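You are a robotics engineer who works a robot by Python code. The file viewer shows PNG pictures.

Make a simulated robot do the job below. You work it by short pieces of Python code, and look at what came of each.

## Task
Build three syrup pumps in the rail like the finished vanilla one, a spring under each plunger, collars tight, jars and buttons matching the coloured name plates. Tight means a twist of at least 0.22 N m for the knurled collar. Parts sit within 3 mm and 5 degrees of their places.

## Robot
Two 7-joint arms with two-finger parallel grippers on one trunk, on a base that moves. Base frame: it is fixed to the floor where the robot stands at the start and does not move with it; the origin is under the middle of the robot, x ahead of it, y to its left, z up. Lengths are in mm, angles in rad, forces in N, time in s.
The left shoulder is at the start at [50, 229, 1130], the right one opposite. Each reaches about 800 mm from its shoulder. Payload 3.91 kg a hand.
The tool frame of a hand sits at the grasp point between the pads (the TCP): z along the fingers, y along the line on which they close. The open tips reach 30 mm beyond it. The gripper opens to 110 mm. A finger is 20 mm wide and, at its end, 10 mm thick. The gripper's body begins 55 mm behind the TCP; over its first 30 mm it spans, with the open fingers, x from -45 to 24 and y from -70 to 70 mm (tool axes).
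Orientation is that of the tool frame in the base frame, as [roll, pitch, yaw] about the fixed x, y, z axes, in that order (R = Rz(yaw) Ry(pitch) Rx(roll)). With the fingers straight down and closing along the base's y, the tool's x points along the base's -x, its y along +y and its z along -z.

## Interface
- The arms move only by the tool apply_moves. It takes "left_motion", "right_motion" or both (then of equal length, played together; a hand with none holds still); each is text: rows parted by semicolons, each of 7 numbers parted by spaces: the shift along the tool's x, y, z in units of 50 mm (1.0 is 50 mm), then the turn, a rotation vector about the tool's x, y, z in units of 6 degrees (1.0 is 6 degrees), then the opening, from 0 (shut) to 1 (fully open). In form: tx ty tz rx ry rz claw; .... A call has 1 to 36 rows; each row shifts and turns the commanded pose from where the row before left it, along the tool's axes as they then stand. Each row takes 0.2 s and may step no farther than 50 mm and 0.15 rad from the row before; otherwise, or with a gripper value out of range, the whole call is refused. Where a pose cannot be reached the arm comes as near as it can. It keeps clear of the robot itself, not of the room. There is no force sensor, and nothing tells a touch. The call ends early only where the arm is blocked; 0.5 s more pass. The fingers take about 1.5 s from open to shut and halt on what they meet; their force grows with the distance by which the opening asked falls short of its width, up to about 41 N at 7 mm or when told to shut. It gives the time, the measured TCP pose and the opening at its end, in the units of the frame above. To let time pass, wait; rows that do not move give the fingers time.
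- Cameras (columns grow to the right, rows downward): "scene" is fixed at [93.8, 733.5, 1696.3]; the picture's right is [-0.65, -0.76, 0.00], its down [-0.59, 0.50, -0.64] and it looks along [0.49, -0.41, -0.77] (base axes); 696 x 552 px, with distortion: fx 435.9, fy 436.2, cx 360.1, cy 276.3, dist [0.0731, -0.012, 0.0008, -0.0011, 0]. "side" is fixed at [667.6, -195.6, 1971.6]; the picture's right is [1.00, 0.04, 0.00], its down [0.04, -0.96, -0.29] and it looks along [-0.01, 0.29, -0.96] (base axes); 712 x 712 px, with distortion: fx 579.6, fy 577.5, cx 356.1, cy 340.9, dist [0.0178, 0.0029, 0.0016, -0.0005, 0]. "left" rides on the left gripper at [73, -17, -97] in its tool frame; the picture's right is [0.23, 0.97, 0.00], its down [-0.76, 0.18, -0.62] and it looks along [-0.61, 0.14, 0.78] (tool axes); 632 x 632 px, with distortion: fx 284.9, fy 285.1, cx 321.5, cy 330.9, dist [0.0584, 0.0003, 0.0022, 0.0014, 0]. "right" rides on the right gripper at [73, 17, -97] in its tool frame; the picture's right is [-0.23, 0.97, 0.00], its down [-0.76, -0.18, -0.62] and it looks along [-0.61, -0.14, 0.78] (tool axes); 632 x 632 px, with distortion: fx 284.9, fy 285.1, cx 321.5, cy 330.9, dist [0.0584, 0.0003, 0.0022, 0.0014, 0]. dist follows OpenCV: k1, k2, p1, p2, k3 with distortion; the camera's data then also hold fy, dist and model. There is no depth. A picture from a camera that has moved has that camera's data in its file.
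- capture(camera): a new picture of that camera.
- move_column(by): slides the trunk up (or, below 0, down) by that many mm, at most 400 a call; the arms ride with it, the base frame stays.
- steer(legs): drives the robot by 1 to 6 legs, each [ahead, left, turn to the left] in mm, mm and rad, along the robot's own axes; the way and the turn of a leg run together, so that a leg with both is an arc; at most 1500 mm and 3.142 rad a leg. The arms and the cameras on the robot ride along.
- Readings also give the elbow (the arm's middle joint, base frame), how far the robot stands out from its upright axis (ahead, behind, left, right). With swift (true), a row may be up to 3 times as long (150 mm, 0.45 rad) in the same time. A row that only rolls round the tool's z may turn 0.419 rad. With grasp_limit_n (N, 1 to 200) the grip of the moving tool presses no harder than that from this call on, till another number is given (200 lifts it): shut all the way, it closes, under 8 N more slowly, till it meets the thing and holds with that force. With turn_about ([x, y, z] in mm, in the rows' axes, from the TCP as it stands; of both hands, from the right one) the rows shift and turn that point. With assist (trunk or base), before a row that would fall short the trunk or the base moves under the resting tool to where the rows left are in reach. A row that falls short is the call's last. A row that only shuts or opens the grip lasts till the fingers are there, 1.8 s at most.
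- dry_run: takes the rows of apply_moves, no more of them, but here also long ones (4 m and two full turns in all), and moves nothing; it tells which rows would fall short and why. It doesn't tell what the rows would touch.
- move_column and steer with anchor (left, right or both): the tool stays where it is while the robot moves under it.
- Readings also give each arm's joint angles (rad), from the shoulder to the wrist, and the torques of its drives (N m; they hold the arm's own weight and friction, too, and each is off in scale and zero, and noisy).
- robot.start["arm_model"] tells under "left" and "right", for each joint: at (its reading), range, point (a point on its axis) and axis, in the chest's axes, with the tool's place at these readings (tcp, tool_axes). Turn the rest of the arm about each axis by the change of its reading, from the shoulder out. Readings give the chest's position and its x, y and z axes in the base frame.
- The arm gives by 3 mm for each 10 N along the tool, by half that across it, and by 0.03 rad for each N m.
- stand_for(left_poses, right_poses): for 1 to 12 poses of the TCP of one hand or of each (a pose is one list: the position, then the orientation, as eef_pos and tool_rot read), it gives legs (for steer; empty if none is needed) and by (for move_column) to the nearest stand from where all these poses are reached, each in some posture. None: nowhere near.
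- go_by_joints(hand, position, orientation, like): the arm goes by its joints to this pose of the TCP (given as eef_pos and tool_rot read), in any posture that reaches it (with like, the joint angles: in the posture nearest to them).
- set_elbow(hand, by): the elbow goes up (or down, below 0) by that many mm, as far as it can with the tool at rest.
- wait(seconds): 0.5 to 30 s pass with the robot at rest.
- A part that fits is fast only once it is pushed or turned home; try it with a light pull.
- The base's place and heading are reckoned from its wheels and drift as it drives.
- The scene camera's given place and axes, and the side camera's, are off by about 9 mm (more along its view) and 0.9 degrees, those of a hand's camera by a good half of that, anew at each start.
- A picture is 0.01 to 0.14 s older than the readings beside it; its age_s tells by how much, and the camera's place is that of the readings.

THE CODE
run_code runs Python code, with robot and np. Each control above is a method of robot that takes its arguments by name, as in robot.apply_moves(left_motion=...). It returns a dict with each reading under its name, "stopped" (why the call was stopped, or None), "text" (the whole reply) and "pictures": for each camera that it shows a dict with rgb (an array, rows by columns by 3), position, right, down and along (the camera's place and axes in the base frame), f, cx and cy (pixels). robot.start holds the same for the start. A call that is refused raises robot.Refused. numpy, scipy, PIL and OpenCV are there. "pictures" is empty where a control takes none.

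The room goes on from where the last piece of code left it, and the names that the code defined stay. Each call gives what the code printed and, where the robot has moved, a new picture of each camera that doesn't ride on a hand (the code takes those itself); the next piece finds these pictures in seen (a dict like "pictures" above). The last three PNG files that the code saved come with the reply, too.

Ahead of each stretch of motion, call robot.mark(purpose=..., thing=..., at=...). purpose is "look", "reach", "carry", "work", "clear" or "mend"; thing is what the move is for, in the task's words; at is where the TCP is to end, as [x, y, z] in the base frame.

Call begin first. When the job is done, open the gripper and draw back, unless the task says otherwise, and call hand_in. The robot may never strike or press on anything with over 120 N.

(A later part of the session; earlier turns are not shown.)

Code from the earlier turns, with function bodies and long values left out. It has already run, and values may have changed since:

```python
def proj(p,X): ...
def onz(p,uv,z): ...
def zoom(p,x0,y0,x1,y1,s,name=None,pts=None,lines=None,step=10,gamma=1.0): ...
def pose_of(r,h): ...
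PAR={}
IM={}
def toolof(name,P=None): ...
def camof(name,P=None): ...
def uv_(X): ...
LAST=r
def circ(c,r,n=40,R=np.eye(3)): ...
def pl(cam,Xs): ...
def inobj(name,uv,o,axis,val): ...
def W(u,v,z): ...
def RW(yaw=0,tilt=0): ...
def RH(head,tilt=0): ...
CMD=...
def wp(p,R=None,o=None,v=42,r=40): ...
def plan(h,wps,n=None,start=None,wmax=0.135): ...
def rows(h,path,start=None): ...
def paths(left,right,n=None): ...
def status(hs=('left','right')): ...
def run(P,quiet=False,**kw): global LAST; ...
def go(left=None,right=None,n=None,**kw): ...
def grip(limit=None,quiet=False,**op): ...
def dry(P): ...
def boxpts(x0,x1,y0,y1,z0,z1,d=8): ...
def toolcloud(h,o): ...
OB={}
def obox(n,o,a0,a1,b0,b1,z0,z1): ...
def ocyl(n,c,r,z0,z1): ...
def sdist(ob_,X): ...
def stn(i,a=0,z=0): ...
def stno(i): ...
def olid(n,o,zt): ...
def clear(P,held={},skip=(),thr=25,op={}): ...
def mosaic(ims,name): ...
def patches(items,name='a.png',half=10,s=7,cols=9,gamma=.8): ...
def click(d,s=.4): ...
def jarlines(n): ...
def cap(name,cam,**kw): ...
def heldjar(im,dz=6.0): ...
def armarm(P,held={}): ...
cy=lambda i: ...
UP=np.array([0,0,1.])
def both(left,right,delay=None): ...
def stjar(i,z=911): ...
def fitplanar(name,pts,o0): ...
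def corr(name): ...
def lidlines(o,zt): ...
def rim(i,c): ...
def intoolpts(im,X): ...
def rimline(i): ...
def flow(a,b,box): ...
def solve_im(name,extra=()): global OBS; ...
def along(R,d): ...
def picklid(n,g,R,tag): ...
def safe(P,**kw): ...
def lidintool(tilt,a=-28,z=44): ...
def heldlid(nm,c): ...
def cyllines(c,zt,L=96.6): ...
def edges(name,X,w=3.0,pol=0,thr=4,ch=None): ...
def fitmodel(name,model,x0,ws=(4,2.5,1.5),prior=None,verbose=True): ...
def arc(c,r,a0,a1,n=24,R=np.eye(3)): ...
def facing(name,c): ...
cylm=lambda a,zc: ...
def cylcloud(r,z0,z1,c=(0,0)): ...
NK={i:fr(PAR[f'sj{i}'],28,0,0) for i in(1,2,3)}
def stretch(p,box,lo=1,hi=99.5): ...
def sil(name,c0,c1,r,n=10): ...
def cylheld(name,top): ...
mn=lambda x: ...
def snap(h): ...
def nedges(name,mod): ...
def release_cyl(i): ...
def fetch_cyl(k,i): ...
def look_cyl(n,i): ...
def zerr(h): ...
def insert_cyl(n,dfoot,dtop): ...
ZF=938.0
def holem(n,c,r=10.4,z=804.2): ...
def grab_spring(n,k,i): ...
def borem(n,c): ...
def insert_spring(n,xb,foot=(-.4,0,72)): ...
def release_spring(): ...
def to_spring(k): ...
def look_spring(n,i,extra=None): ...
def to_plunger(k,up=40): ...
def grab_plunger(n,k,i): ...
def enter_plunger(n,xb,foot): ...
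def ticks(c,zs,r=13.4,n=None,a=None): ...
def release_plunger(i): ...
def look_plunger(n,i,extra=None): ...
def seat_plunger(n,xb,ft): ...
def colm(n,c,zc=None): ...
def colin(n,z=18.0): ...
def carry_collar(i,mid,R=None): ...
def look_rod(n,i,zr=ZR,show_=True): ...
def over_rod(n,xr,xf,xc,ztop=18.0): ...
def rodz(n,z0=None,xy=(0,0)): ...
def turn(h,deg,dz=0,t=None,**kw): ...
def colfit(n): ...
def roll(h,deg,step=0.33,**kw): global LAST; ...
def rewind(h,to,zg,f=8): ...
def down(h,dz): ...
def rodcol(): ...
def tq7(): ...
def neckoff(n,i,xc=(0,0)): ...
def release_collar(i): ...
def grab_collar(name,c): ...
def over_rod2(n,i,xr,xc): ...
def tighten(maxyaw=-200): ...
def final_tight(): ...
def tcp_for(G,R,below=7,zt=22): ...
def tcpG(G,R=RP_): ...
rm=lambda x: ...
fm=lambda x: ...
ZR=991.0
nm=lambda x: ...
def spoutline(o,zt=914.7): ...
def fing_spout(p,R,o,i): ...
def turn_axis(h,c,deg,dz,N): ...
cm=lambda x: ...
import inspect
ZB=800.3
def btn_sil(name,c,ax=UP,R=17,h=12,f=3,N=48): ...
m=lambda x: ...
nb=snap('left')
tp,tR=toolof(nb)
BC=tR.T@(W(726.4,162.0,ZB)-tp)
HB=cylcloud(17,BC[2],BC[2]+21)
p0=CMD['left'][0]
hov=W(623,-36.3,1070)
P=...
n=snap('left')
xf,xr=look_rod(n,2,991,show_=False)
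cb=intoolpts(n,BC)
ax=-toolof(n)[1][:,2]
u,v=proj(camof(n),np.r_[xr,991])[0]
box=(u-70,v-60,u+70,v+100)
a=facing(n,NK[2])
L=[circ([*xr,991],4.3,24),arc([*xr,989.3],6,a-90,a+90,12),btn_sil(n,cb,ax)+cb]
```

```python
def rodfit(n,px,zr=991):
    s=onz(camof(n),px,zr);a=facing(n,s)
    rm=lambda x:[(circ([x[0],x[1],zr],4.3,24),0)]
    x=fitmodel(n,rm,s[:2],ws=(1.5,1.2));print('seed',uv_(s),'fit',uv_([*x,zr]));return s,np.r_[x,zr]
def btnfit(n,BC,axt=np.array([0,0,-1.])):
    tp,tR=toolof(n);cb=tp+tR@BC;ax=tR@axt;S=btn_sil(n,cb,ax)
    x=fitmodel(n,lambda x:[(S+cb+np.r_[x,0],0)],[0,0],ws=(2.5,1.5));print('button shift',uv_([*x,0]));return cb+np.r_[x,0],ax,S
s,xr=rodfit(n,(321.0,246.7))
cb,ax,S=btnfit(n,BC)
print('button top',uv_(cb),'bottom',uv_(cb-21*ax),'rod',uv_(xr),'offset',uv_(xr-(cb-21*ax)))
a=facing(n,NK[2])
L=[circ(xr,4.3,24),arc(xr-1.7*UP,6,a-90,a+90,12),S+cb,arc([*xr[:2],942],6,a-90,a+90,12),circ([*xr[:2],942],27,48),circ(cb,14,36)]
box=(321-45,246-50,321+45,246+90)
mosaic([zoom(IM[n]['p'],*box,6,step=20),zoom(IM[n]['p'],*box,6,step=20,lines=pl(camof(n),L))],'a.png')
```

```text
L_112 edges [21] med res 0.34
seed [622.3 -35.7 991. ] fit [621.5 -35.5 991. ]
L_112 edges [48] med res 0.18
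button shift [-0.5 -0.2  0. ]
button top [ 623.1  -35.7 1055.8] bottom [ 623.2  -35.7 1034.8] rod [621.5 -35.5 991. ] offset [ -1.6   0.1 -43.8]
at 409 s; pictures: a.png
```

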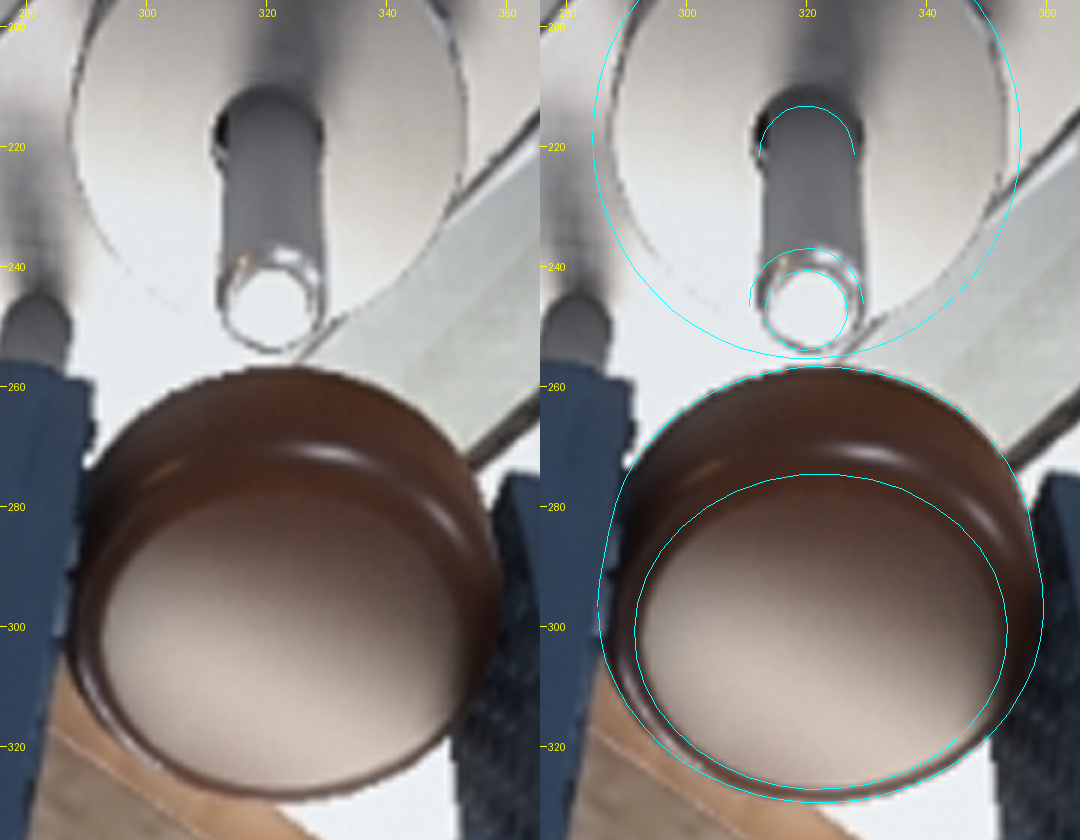

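```python
tp,tR=toolof(n);BC=tR.T@(cb-tp);print(BC)
ROD2=W(621.9,-35.6,991)
off=ROD2-(cb-21*ax);off[2]=0
p0=CMD['left'][0];t=p0+off-(43.8-5)*UP
go(left=[wp(t+15*UP,v=25,r=8),wp(t,v=12)])
n2=snap('left');cb2=intoolpts(n2,BC);ax2=-toolof(n2)[1][:,2];print('bottom',uv_(cb2-21*ax2),'rod',uv_(ROD2))
def rodlines(n,c,z0=943,z1=989,r=6):
    a=np.radians(facing(n,c));t=np.array([-np.sin(a),np.cos(a),0])
    return [np.linspace(np.r_[c[:2],z0]+s*r*t,np.r_[c[:2],z1]+s*r*t,14) for s in(1,-1)]
a=facing(n2,ROD2)
L=rodlines(n2,ROD2)+[btn_sil(n2,cb2,ax2)+cb2,circ([*ROD2[:2],942],25,48),arc([*ROD2[:2],942],7,a-90,a+90,12)]
u,v=proj(camof(n2),np.r_[ROD2[:2],960])[0];box=(u-55,v-60,u+55,v+95)
mosaic([zoom(IM[n2]['p'],*box,5.5,step=20),zoom(IM[n2]['p'],*box,5.5,step=20,lines=pl(camof(n2),L))],'a.png')
```

```text
[ 0.3  0.1 12.9]
t 410.1 rows 3 chest [ 251.9   34.  1180.5]
left uvz [ 622.   -36.8 1029.4] err [ 0.3 -0.5 -1.8] mrad [-0.9 -1.7  3.9] open 32.2 q [1.93, 0.05, -1.8, 1.67, 1.91, -1.33, -1.06] tq [12.75, 1.35, 5.8, -2.96, -0.33, 0.23, 0.03]
bottom [622.5 -36.5 995.6] rod [621.9 -35.6 991. ]
at 410 s; pictures: scene, side, a.png
```

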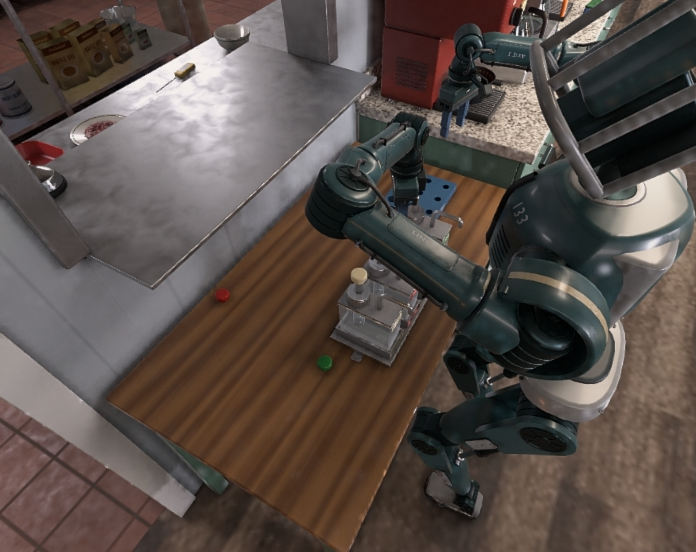

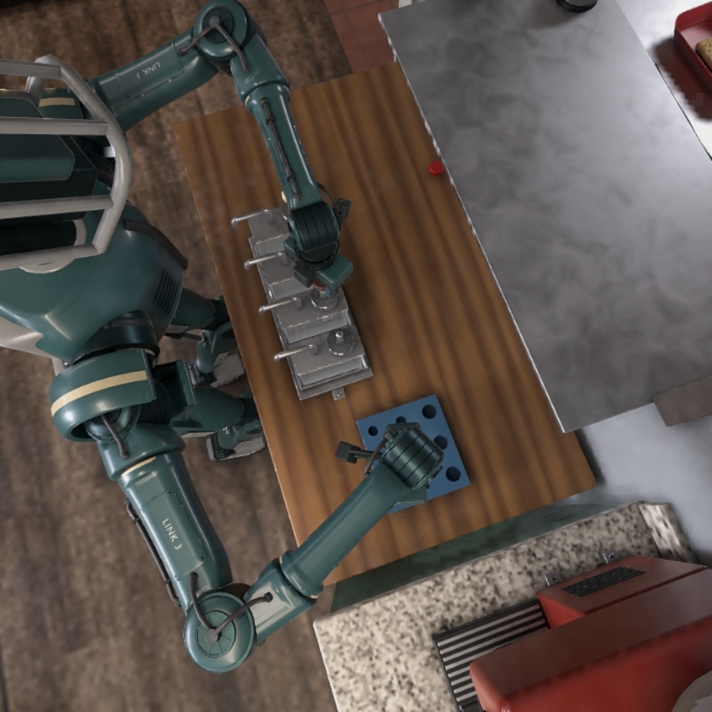

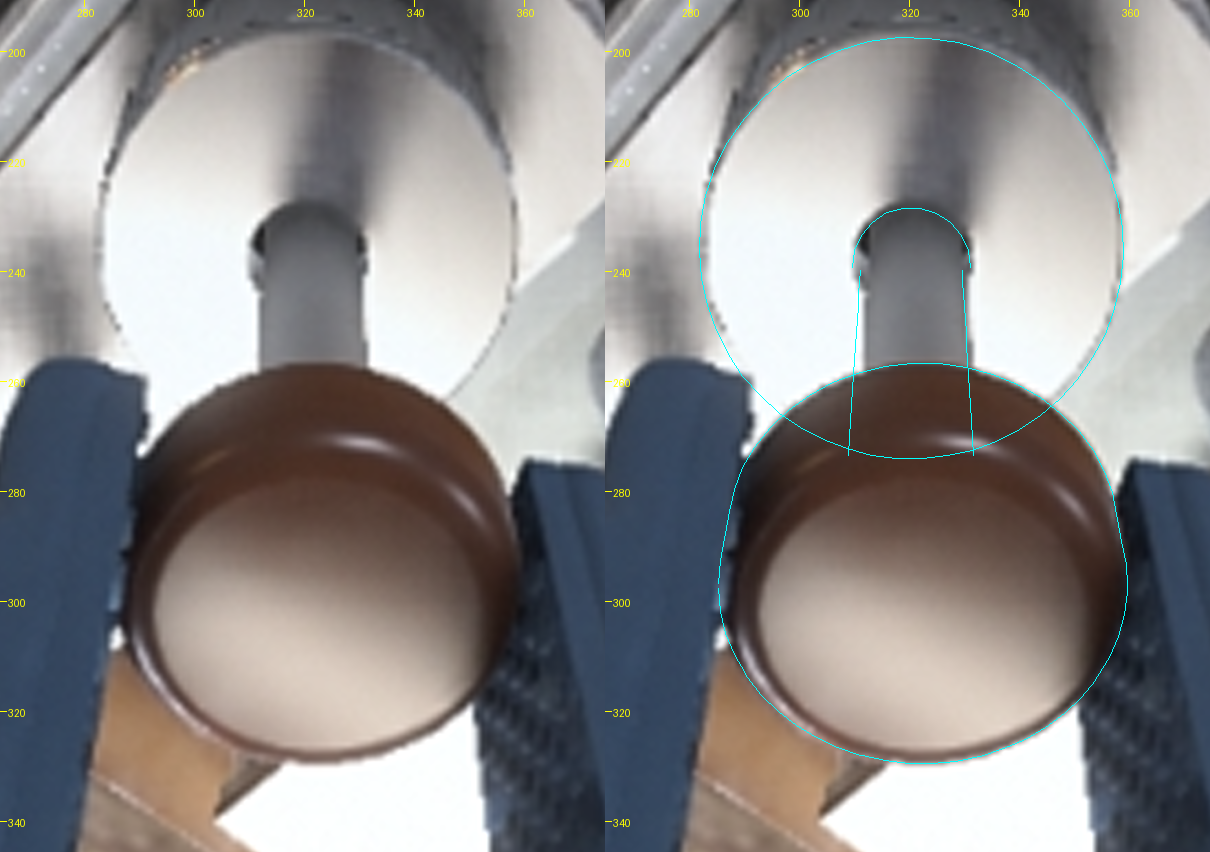

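```python
robot.mark(purpose="work",thing="brown button",at=W(622,-36.3,1014).tolist())
def rep(h='left'):
    p,R=pose_of(LAST,h);print('cmd z %.1f'%CMD[h][0][2],'tcp',uv_(p),'zerr %.1f'%zerr(h),'open',LAST[h+'_opening'],'tq',np.round(LAST[h+'_joint torques'],2).tolist())
p0,R0,o0=CMD['left']
run({'left':[(p0+W(-.3,.2,0)-d*UP,R0,o0) for d in(3,6,8.5)]},quiet=True);rep()
ims=[snap('left')]
for k in range(3):
    if zerr('left')>1.5: break
    down('left',3);rep();ims.append(snap('left'))
for k in ims: print(k,'button',flow(n2,k,(296,262,348,300)),'collar',flow(n2,k,(285,195,355,235)))
mosaic([zoom(IM[k]['p'],*box,3.5,step=20) for k in [ims[0],ims[-1]]],'a.png')
```

```text
cmd z 1022.7 tcp [ 620.4  -35.6 1021.4] zerr -1.3 open 32.2 tq [13.07, 1.73, 5.87, -3.05, -0.33, 0.25, 0.0]
cmd z 1019.7 tcp [ 620.8  -36.5 1019.3] zerr -0.4 open 32.2 tq [12.96, 1.24, 5.62, -3.32, -0.37, 0.24, 0.0]
cmd z 1016.7 tcp [ 622.4  -36.5 1016.1] zerr -0.6 open 32.2 tq [12.36, 1.37, 5.47, -2.59, -0.33, 0.18, -0.02]
cmd z 1013.7 tcp [ 621.2  -37.1 1014.9] zerr 1.2 open 32.2 tq [11.07, 0.89, 4.33, -2.63, -0.42, 0.19, 0.02]
L_114 button [-0.0, 0.11, 1.0] collar [1.6, 3.88, 0.98]
L_115 button [0.0, 0.12, 1.0] collar [1.08, 5.84, 0.97]
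L_116 button [0.01, 0.12, 0.99] collar [0.97, 6.94, 0.95]
L_117 button [0.02, 0.13, 0.99] collar [0.36, 7.32, 0.94]
at 412 s; pictures: scene, side, a.png
```

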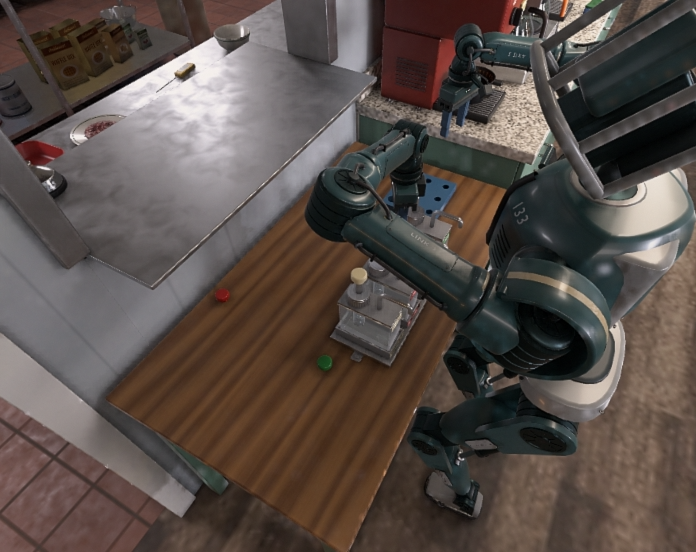

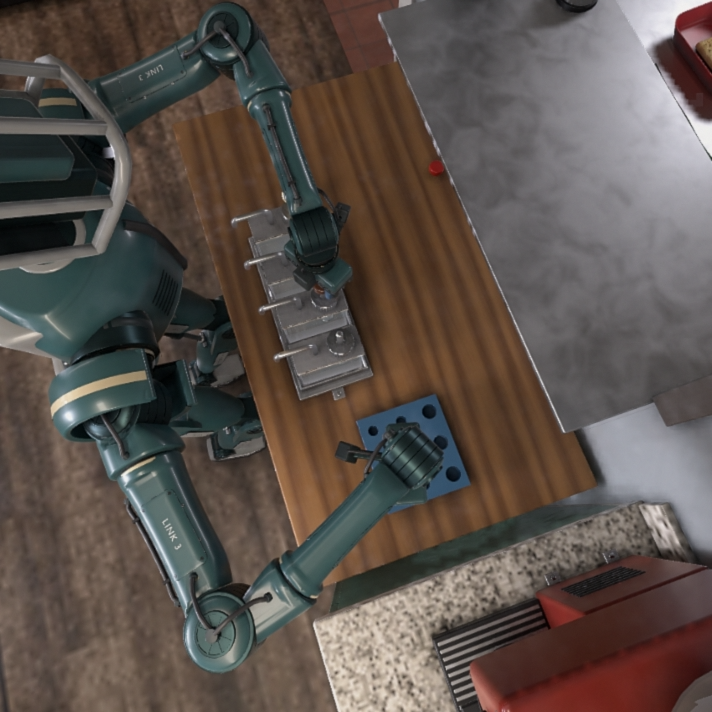

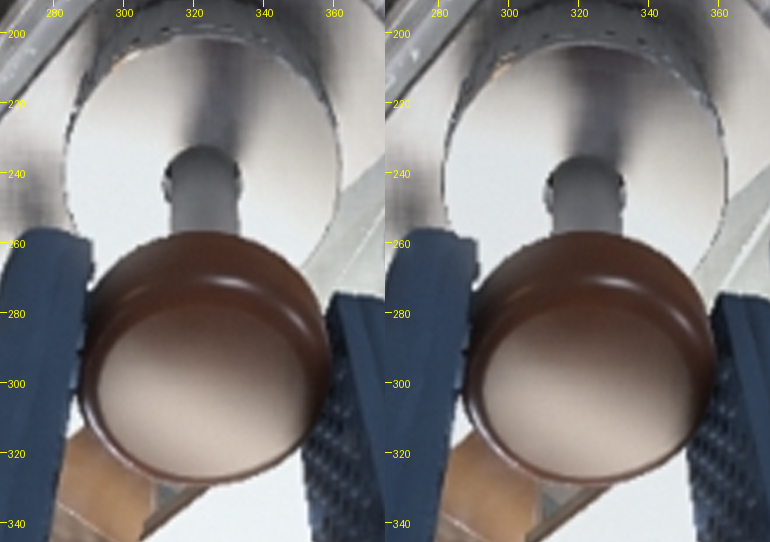

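```python
for k in range(3):
    if zerr('left')>6.5: break
    down('left',3);rep();ims.append(snap('left'));print(ims[-1],'button',flow(n2,ims[-1],(296,262,348,300)),'collar',flow(n2,ims[-1],(285,195,355,235)))
mosaic([zoom(IM[k]['p'],*box,3.5,step=20) for k in [ims[3],ims[-1]]],'a.png')
```

```text
cmd z 1010.7 tcp [ 621.6  -37.2 1014.8] zerr 4.1 open 32.2 tq [10.22, 0.85, 2.51, -2.35, -0.47, 0.15, -0.01]
L_118 button [0.01, 0.13, 0.99] collar [0.08, 7.18, 0.94]
cmd z 1007.7 tcp [ 621.   -37.1 1014.7] zerr 7.0 open 32.2 tq [7.7, 0.23, 0.45, -1.15, -0.47, 0.34, 0.03]
L_119 button [0.02, 0.13, 0.99] collar [0.2, 7.21, 0.94]
at 413 s; pictures: scene, side, a.png
```

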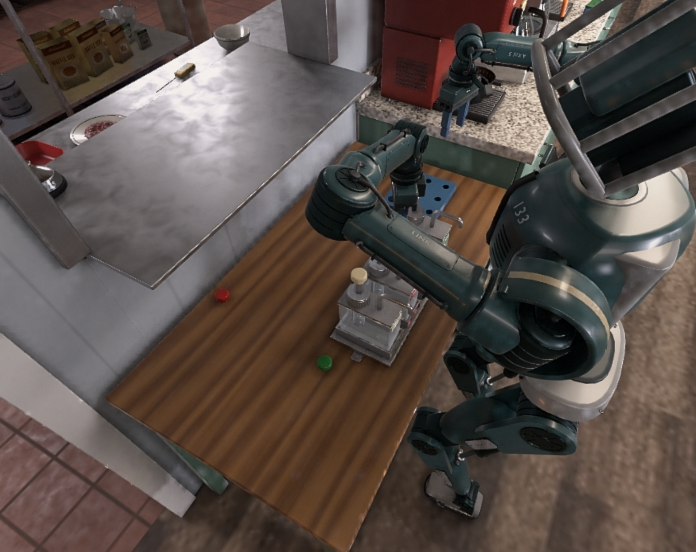

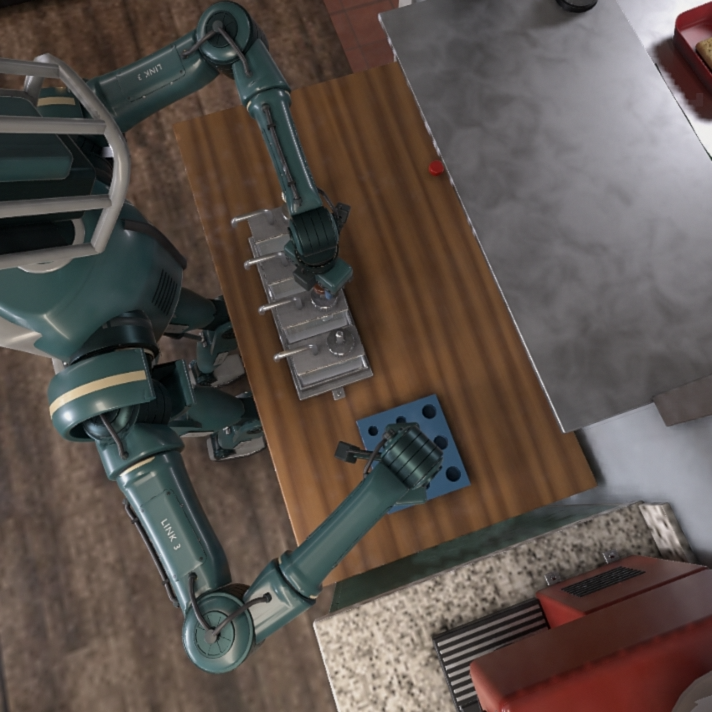

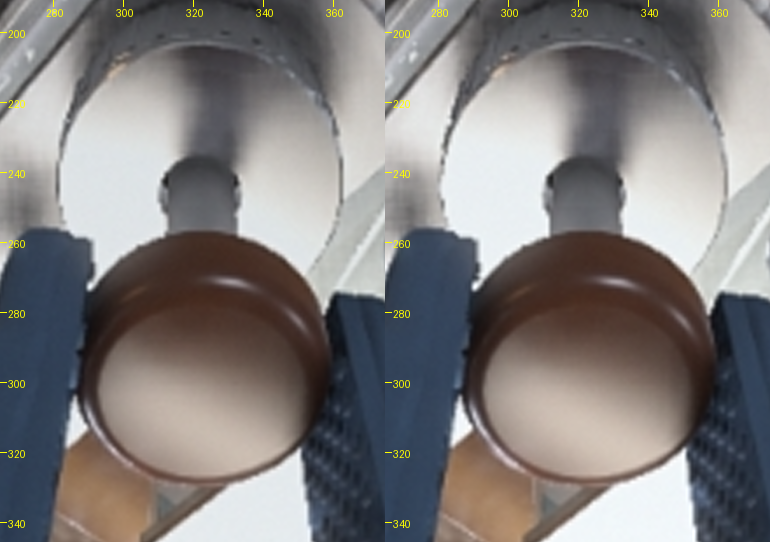

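```python
p0,R0,o0=CMD['left']
run({'left':[(p0+d*UP,R0,o0) for d in(5,9,11.5)]},quiet=True);rep();ims.append(snap('left'));print(ims[-1],'button',flow(n2,ims[-1],(296,262,348,300)),'collar',flow(n2,ims[-1],(285,195,355,235)))
mosaic([zoom(IM[k]['p'],*box,3.5,step=20) for k in [ims[-2],ims[-1]]],'a.png')
```

```text
cmd z 1019.2 tcp [ 621.4  -34.8 1018.8] zerr -0.4 open 32.2 tq [13.75, 1.33, 6.11, -3.42, -0.23, 0.1, -0.05]
L_120 button [0.01, 0.13, 0.99] collar [1.07, 5.84, 0.96]
at 414 s; pictures: scene, side, a.png
```

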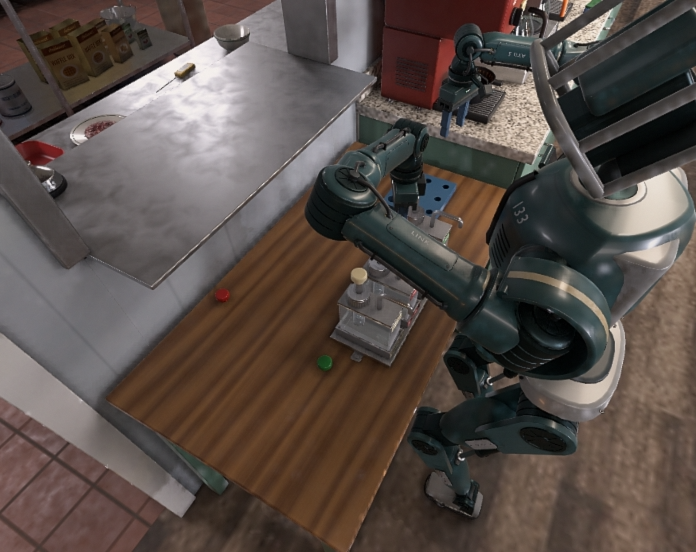

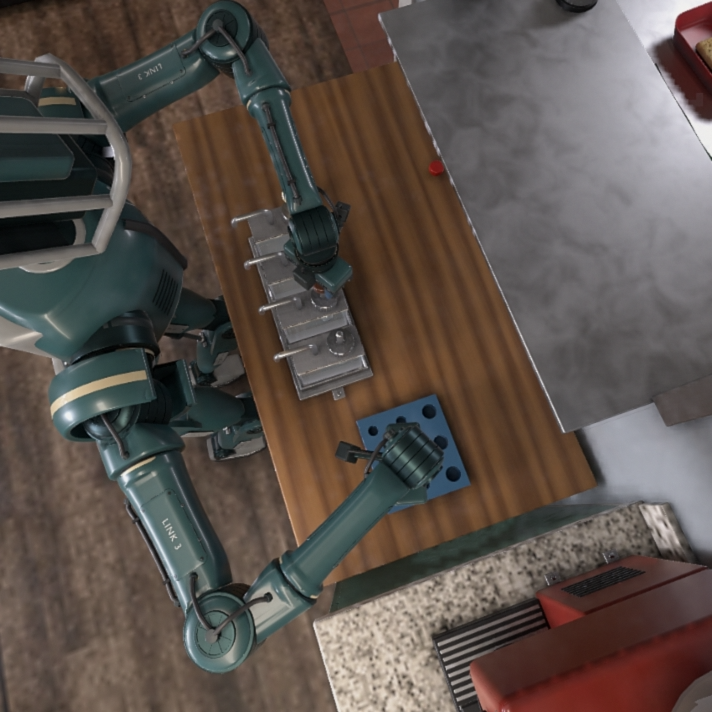

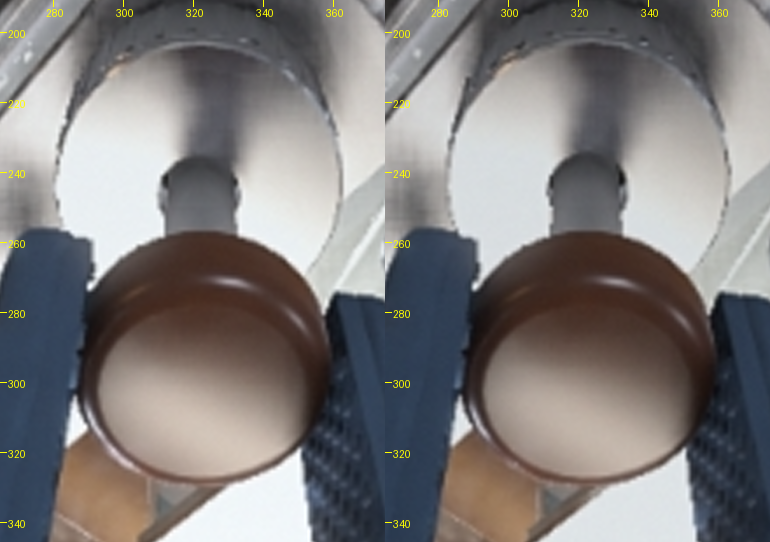

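```python
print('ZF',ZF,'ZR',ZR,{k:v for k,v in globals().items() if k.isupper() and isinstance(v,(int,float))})
print({k:np.round(v,1).tolist() if hasattr(v,'__len__') else v for k,v in PAR.items()})
bx=(300,225,342,265)
mosaic([zoom(IM[k]['p'],*bx,10,step=10) for k in ['L_115','L_119','L_120']],'a.png')
```

```text
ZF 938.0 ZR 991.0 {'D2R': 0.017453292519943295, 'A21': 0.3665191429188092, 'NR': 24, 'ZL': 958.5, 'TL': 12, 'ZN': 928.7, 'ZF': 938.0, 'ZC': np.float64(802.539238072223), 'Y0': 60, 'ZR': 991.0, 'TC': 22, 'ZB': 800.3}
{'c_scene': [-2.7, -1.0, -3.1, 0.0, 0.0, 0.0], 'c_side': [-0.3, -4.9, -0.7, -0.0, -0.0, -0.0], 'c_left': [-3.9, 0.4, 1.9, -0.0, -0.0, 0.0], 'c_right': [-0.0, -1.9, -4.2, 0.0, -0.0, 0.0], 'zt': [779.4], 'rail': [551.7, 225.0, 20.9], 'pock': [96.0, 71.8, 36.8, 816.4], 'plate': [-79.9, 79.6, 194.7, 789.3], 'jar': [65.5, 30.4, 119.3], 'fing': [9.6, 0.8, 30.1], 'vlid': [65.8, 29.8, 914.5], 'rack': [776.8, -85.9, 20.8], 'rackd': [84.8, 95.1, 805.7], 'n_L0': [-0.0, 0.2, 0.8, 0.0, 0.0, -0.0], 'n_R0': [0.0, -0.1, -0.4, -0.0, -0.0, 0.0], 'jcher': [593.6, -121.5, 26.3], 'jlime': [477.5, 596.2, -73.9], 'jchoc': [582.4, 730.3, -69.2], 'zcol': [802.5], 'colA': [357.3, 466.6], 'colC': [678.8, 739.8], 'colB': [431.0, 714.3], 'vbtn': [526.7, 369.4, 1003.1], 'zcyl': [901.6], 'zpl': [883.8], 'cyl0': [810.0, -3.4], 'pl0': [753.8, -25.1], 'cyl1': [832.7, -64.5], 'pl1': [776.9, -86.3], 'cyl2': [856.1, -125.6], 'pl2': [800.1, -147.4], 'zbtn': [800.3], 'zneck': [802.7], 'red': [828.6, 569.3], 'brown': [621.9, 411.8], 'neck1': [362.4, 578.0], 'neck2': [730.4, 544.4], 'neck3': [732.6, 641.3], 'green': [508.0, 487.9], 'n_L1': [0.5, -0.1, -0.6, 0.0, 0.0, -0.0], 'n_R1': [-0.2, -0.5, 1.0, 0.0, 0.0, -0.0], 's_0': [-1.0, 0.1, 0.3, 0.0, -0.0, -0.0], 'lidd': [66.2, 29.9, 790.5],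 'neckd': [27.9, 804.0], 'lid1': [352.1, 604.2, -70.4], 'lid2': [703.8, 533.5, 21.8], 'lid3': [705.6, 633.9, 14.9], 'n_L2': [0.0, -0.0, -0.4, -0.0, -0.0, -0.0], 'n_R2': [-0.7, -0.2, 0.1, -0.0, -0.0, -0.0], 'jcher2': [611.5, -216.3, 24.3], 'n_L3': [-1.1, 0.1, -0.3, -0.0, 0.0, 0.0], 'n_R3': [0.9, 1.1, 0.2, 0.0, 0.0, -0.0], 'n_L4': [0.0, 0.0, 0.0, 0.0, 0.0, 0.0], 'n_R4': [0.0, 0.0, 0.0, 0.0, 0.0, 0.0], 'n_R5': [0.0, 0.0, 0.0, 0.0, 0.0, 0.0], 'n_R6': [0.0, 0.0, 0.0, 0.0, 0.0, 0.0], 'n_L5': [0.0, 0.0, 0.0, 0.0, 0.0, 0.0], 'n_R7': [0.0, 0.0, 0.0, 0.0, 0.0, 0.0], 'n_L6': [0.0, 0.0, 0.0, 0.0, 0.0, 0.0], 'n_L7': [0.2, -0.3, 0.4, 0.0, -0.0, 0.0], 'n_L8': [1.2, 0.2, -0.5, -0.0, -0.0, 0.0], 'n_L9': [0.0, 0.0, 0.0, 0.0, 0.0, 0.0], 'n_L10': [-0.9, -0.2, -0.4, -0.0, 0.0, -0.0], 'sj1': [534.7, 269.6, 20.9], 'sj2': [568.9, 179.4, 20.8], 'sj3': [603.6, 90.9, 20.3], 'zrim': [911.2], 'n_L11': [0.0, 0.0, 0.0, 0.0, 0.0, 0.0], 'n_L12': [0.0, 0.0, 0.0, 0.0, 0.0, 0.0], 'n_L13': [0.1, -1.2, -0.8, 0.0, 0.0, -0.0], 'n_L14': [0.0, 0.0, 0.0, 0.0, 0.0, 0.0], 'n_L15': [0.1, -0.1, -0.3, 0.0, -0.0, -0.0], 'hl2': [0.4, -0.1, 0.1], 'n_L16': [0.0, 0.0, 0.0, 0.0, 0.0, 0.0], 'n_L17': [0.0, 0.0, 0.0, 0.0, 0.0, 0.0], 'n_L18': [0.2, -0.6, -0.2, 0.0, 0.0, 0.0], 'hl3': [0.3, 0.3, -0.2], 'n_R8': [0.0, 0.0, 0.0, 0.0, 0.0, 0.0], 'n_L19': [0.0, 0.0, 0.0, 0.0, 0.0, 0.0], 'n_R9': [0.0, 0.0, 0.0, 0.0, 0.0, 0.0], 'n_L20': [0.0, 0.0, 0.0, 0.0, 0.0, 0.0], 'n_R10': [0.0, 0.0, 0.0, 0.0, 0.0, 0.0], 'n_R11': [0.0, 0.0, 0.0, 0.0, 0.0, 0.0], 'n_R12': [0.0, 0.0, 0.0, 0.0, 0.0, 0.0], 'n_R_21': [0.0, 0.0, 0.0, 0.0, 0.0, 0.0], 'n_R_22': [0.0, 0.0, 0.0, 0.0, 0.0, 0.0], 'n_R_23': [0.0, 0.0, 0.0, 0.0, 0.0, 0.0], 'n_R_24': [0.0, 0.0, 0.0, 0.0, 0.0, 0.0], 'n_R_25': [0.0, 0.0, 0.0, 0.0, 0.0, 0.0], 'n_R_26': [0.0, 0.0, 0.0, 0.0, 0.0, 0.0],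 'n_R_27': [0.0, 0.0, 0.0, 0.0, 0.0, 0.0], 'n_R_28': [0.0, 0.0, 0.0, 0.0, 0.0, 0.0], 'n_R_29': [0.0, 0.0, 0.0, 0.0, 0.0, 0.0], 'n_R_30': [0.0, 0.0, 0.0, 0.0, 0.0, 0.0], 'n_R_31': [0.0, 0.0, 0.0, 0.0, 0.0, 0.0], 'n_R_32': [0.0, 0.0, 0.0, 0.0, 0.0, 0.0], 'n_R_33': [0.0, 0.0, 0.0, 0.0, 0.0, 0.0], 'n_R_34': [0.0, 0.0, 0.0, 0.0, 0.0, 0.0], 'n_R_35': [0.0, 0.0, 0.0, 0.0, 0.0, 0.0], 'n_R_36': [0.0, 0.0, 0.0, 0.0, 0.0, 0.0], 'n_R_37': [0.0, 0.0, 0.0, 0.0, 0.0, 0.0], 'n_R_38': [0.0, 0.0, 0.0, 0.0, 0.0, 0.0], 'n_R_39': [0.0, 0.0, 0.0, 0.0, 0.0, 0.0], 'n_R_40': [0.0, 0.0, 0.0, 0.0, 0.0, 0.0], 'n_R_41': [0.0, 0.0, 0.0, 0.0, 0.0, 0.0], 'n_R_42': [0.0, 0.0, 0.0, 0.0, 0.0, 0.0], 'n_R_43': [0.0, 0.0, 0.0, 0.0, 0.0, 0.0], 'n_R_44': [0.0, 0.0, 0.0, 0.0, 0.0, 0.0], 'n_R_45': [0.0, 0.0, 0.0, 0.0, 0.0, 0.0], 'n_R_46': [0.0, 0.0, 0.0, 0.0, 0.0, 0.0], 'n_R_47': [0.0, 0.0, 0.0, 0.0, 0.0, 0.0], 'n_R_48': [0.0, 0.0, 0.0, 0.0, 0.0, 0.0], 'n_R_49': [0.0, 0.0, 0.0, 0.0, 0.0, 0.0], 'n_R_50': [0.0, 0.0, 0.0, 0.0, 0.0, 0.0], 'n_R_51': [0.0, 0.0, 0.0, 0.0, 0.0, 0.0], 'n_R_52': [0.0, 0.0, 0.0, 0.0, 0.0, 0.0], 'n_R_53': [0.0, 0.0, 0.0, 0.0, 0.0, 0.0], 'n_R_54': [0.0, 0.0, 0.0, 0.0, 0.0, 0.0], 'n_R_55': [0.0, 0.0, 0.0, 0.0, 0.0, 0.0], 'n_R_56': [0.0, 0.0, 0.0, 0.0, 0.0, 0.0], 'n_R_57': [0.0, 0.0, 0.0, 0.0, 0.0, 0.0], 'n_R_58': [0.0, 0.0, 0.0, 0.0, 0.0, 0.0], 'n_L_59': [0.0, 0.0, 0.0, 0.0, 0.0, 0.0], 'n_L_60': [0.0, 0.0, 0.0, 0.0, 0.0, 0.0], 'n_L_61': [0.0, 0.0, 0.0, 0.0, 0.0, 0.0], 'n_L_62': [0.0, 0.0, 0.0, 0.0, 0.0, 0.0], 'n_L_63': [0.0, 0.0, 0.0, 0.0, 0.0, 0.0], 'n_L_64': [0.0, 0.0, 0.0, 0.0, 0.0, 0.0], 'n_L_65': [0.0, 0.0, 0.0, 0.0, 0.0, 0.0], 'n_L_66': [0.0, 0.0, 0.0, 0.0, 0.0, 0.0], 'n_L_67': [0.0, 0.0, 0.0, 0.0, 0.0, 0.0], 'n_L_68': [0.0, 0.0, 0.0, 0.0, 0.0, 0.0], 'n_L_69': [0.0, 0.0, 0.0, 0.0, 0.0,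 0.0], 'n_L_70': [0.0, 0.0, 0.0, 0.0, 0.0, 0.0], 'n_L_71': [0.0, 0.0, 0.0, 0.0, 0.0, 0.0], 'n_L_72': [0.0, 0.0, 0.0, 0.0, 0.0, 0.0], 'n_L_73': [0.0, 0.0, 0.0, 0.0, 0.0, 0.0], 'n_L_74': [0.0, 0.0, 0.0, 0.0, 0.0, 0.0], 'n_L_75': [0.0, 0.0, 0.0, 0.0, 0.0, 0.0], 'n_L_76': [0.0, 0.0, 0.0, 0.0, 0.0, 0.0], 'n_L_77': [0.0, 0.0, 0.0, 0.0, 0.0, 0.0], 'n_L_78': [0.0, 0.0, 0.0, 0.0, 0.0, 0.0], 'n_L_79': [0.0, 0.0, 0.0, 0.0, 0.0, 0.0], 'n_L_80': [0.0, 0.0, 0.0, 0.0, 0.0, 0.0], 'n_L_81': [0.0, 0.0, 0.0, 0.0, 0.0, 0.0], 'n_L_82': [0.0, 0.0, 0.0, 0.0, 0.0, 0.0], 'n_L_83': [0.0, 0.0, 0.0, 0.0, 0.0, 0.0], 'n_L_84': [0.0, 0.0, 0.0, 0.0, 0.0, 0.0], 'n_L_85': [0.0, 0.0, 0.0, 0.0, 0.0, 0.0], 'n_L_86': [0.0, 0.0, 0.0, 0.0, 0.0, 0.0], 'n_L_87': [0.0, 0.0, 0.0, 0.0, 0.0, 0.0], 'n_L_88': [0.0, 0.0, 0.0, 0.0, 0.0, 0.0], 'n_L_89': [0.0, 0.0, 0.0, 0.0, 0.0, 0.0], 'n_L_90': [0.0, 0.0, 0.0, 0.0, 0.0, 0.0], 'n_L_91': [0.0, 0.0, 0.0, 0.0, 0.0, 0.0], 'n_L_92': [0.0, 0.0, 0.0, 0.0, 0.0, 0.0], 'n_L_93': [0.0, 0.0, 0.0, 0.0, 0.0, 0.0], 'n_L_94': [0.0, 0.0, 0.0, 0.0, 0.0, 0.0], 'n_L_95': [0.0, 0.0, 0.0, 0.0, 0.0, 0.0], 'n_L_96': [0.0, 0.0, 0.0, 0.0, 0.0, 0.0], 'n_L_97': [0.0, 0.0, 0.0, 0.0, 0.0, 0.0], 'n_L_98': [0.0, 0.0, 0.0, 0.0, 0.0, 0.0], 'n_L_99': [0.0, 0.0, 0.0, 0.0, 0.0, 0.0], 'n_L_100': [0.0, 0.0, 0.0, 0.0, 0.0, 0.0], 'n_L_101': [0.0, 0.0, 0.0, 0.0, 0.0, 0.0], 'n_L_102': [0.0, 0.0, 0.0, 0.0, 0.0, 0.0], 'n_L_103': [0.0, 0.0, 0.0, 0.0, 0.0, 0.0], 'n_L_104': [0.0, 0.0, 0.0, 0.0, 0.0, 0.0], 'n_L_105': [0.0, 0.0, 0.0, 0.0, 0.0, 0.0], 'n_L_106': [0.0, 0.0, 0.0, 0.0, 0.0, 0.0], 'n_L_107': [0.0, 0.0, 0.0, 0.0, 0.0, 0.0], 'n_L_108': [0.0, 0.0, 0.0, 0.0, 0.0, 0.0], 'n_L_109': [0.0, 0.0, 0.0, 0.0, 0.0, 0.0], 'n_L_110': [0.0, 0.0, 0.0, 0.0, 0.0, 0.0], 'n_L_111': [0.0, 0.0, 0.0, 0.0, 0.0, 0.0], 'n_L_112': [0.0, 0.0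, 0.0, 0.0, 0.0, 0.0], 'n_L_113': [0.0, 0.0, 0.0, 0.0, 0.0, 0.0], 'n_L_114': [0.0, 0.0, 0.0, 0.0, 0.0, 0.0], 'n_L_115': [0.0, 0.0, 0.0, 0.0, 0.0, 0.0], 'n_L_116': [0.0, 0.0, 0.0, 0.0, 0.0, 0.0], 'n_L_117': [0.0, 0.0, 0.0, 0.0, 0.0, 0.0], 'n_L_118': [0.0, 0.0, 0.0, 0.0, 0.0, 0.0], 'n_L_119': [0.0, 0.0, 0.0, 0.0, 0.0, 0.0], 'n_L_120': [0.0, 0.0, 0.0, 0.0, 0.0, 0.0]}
at 414 s; pictures: a.png
```

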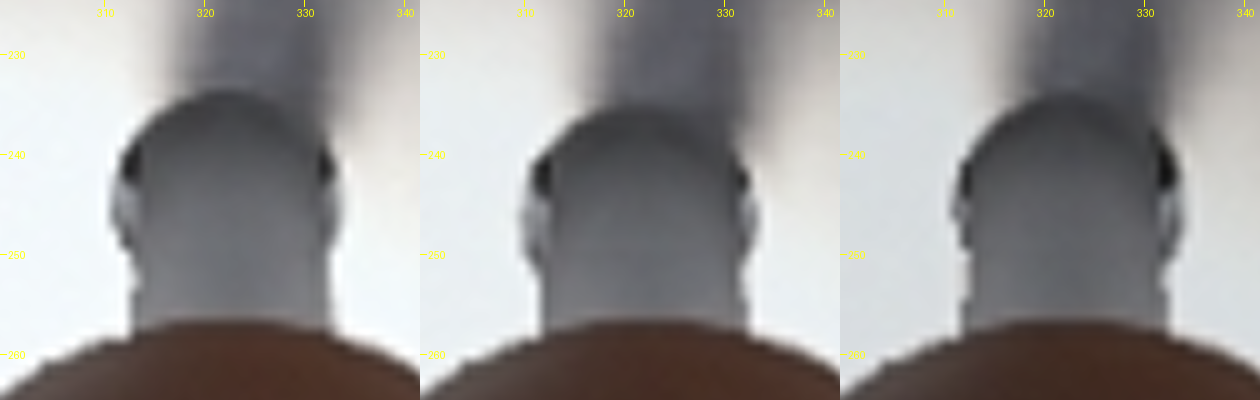

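```python
r=snap('right');cap('sc_a','scene',stand='s_0');cap('sd_a','side',stand='s_0')
X=W(622,-36,985)
out=[zoom(IM[r]['p'],0,0,632,632,1,step=0,pts=proj(camof(r),X))]
for k in('sc_a','sd_a'):
    u,v=proj(camof(k),X)[0];out.append(zoom(IM[k]['p'],u-30,v-45,u+30,v+45,7,step=20,pts=[(u,v)]))
mosaic(out,'a.png');status(['right'])
print([ (k,uv_(toolof(k)[0]).round(0).tolist()) for k in IM if k[:2] in('R_','L_')][:75])
```

```text
right uvz [ 638.3 -388.1 1050.1] err [-1.7  1.9  0.1] mrad [-1.3 -2.7  0.9] open 59.4 q [1.87, 1.42, -1.7, 1.88, -1.48, 1.7, -2.43] tq [8.11, -3.54, 6.81, -1.1, -0.04, -0.01, -0.01]
[('R_21', [621.0, 60.0, 958.0]), ('R_22', [754.0, -358.0, 949.0]), ('R_23', [623.0, -37.0, 1073.0]), ('R_24', [622.0, -35.0, 1055.0]), ('R_25', [622.0, -36.0, 958.0]), ('R_26', [754.0, -292.0, 950.0]), ('R_27', [623.0, -132.0, 1072.0]), ('R_28', [624.0, -132.0, 1054.0]), ('R_29', [623.0, -132.0, 957.0]), ('R_30', [634.0, -291.0, 890.0]), ('R_31', [623.0, 59.0, 1020.0]), ('R_32', [623.0, 60.0, 1003.0]), ('R_33', [623.0, 61.0, 970.0]), ('R_34', [623.0, 61.0, 970.0]), ('R_35', [634.0, -358.0, 893.0]), ('R_36', [622.0, -37.0, 1020.0]), ('R_37', [624.0, -35.0, 1003.0]), ('R_38', [623.0, -36.0, 970.0]), ('R_39', [623.0, -36.0, 970.0]), ('R_40', [634.0, -421.0, 891.0]), ('R_41', [623.0, -132.0, 1019.0]), ('R_42', [625.0, -132.0, 1003.0]), ('R_43', [625.0, -131.0, 970.0]), ('R_44', [625.0, -131.0, 970.0]), ('R_45', [694.0, -294.0, 929.0]), ('R_46', [623.0, 60.0, 1047.0]), ('R_47', [623.0, 61.0, 1031.0]), ('R_48', [623.0, 61.0, 994.0]), ('R_49', [622.0, 62.0, 994.0]), ('R_50', [622.0, 62.0, 993.0]), ('R_51', [694.0, -357.0, 930.0]), ('R_52', [622.0, -37.0, 1047.0]), ('R_53', [620.0, -35.0, 1031.0]), ('R_54', [620.0, -34.0, 992.0]), ('R_55', [692.0, -422.0, 930.0]), ('R_56',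 [622.0, -132.0, 1048.0]), ('R_57', [625.0, -131.0, 1029.0]), ('R_58', [624.0, -131.0, 992.0]), ('L_59', [659.0, 513.0, 874.0]), ('L_60', [659.0, 512.0, 820.0]), ('L_61', [650.0, -89.0, 1037.0]), ('L_62', [624.0, -132.0, 999.0]), ('L_63', [623.0, -131.0, 971.0]), ('L_64', [622.0, -132.0, 970.0]), ('L_65', [623.0, -131.0, 967.0]), ('L_66', [624.0, -131.0, 963.0]), ('L_67', [623.0, -132.0, 964.0]), ('L_68', [623.0, -131.0, 964.0]), ('L_69', [624.0, -132.0, 962.0]), ('L_70', [624.0, -131.0, 961.0]), ('L_71', [623.0, -131.0, 959.0]), ('L_72', [624.0, -130.0, 959.0]), ('L_73', [624.0, -131.0, 959.0]), ('L_74', [624.0, -131.0, 959.0]), ('L_75', [624.0, -132.0, 958.0]), ('L_76', [624.0, -131.0, 958.0]), ('L_77', [623.0, -131.0, 957.0]), ('L_78', [623.0, -131.0, 957.0]), ('L_79', [625.0, -132.0, 959.0]), ('L_80', [623.0, -133.0, 957.0]), ('L_81', [625.0, -131.0, 958.0]), ('L_82', [625.0, -132.0, 957.0]), ('L_83', [624.0, -132.0, 958.0]), ('L_84', [506.0, 307.0, 867.0]), ('L_85', [649.0, 7.0, 1036.0]), ('L_86', [620.0, -35.0, 1001.0]), ('L_87', [623.0, -37.0, 966.0]), ('L_88', [623.0, -37.0, 966.0]), ('L_89', [623.0, -37.0, 963.0]), ('L_90', [621.0, -37.0, 961.0]), ('L_91', [623.0, -37.0, 960.0]), ('L_92', [622.0, -35.0, 958.0]), ('L_93', [623.0, -37.0, 959.0]), ('L_94', [622.0, -37.0, 959.0]), ('L_95', [871.0, 440.0, 860.0])]
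at 414 s; pictures: a.png
```

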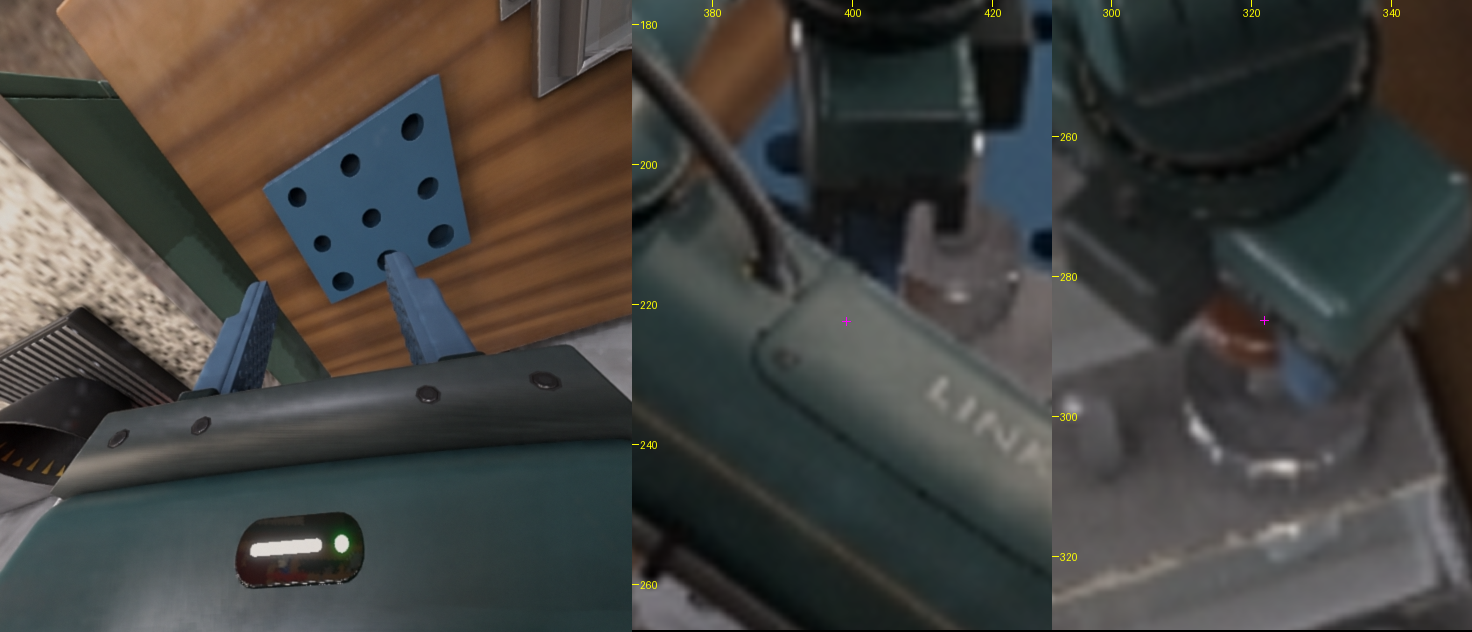

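```python
out=[]
for k in('R_45','R_46','R_47','R_56'):
    out.append(zoom(IM[k]['p'],240,150,400,380,2.4,step=20))
mosaic(out,'a.png')
k='R_46';tp,tR=toolof(k)
print(uv_(tp))
L=[np.array([intoolpts(k,[x,0,z]) for x in(-12,12)]) for z in range(0,110,10)]
zoom(IM[k]['p'],260,170,380,330,6,'b.png',lines=pl(camof(k),[circ(tp+tR@np.array([0,0,z]),r,24) for z,r in((70,9.6),(80,9.6),(90,9.6),(100,9.6))]))
```

```text
[ 622.9   59.8 1047. ]
at 414 s; pictures: a.png, b.png
```

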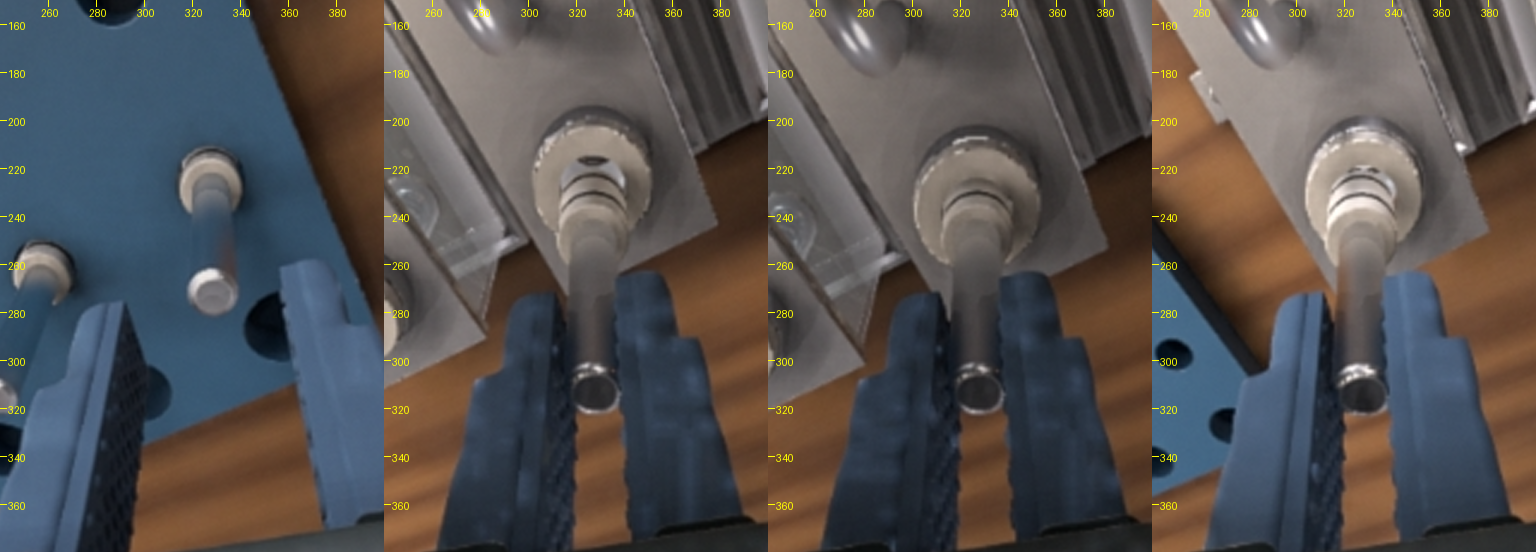

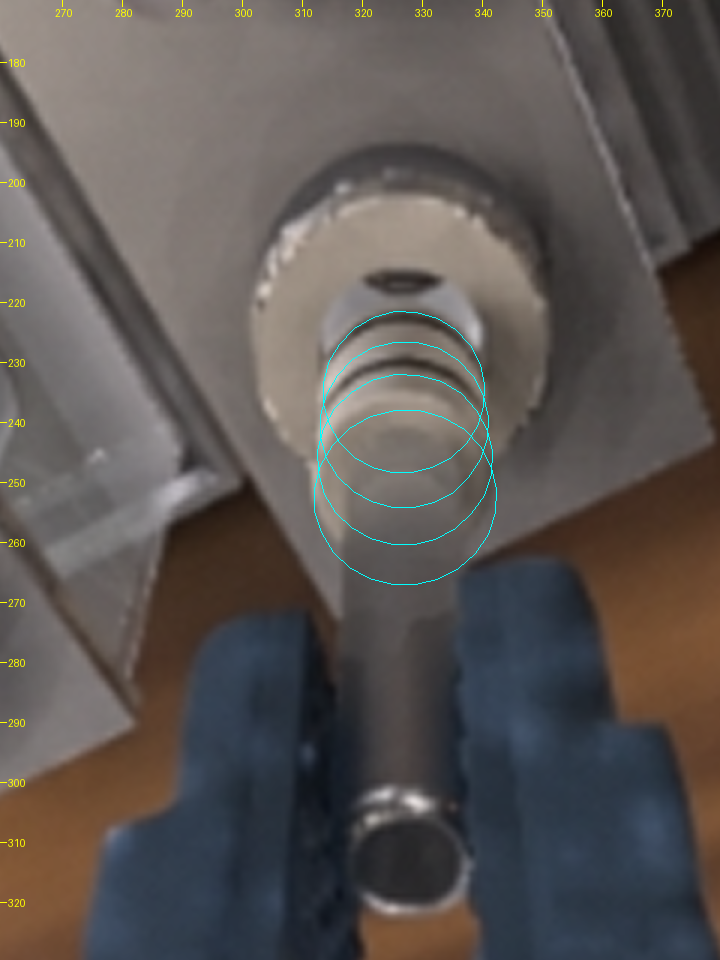

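```python
p0,R0,o0=CMD['left'];p0=p0+W(.3,-.6,0)
run({'left':[(p0+d*UP,R0,o0) for d in(3,7,10,11.5)]},quiet=True);rep();ims.append(snap('left'));print(ims[-1],'button',flow(n2,ims[-1],(296,262,348,300)),'collar',flow(n2,ims[-1],(285,195,355,235)))
bx=(300,220,342,265)
mosaic([zoom(IM[k]['p'],*bx,10,step=10) for k in [n2,ims[-1]]],'a.png')
```

```text
cmd z 1030.7 tcp [ 621.6  -36.6 1029.6] zerr -1.1 open 32.2 tq [14.14, 1.46, 6.21, -3.13, -0.43, 0.19, 0.02]
L_122 button [0.04, 0.04, 1.0] collar [0.85, 0.22, 0.99]
at 415 s; pictures: scene, side, a.png
```

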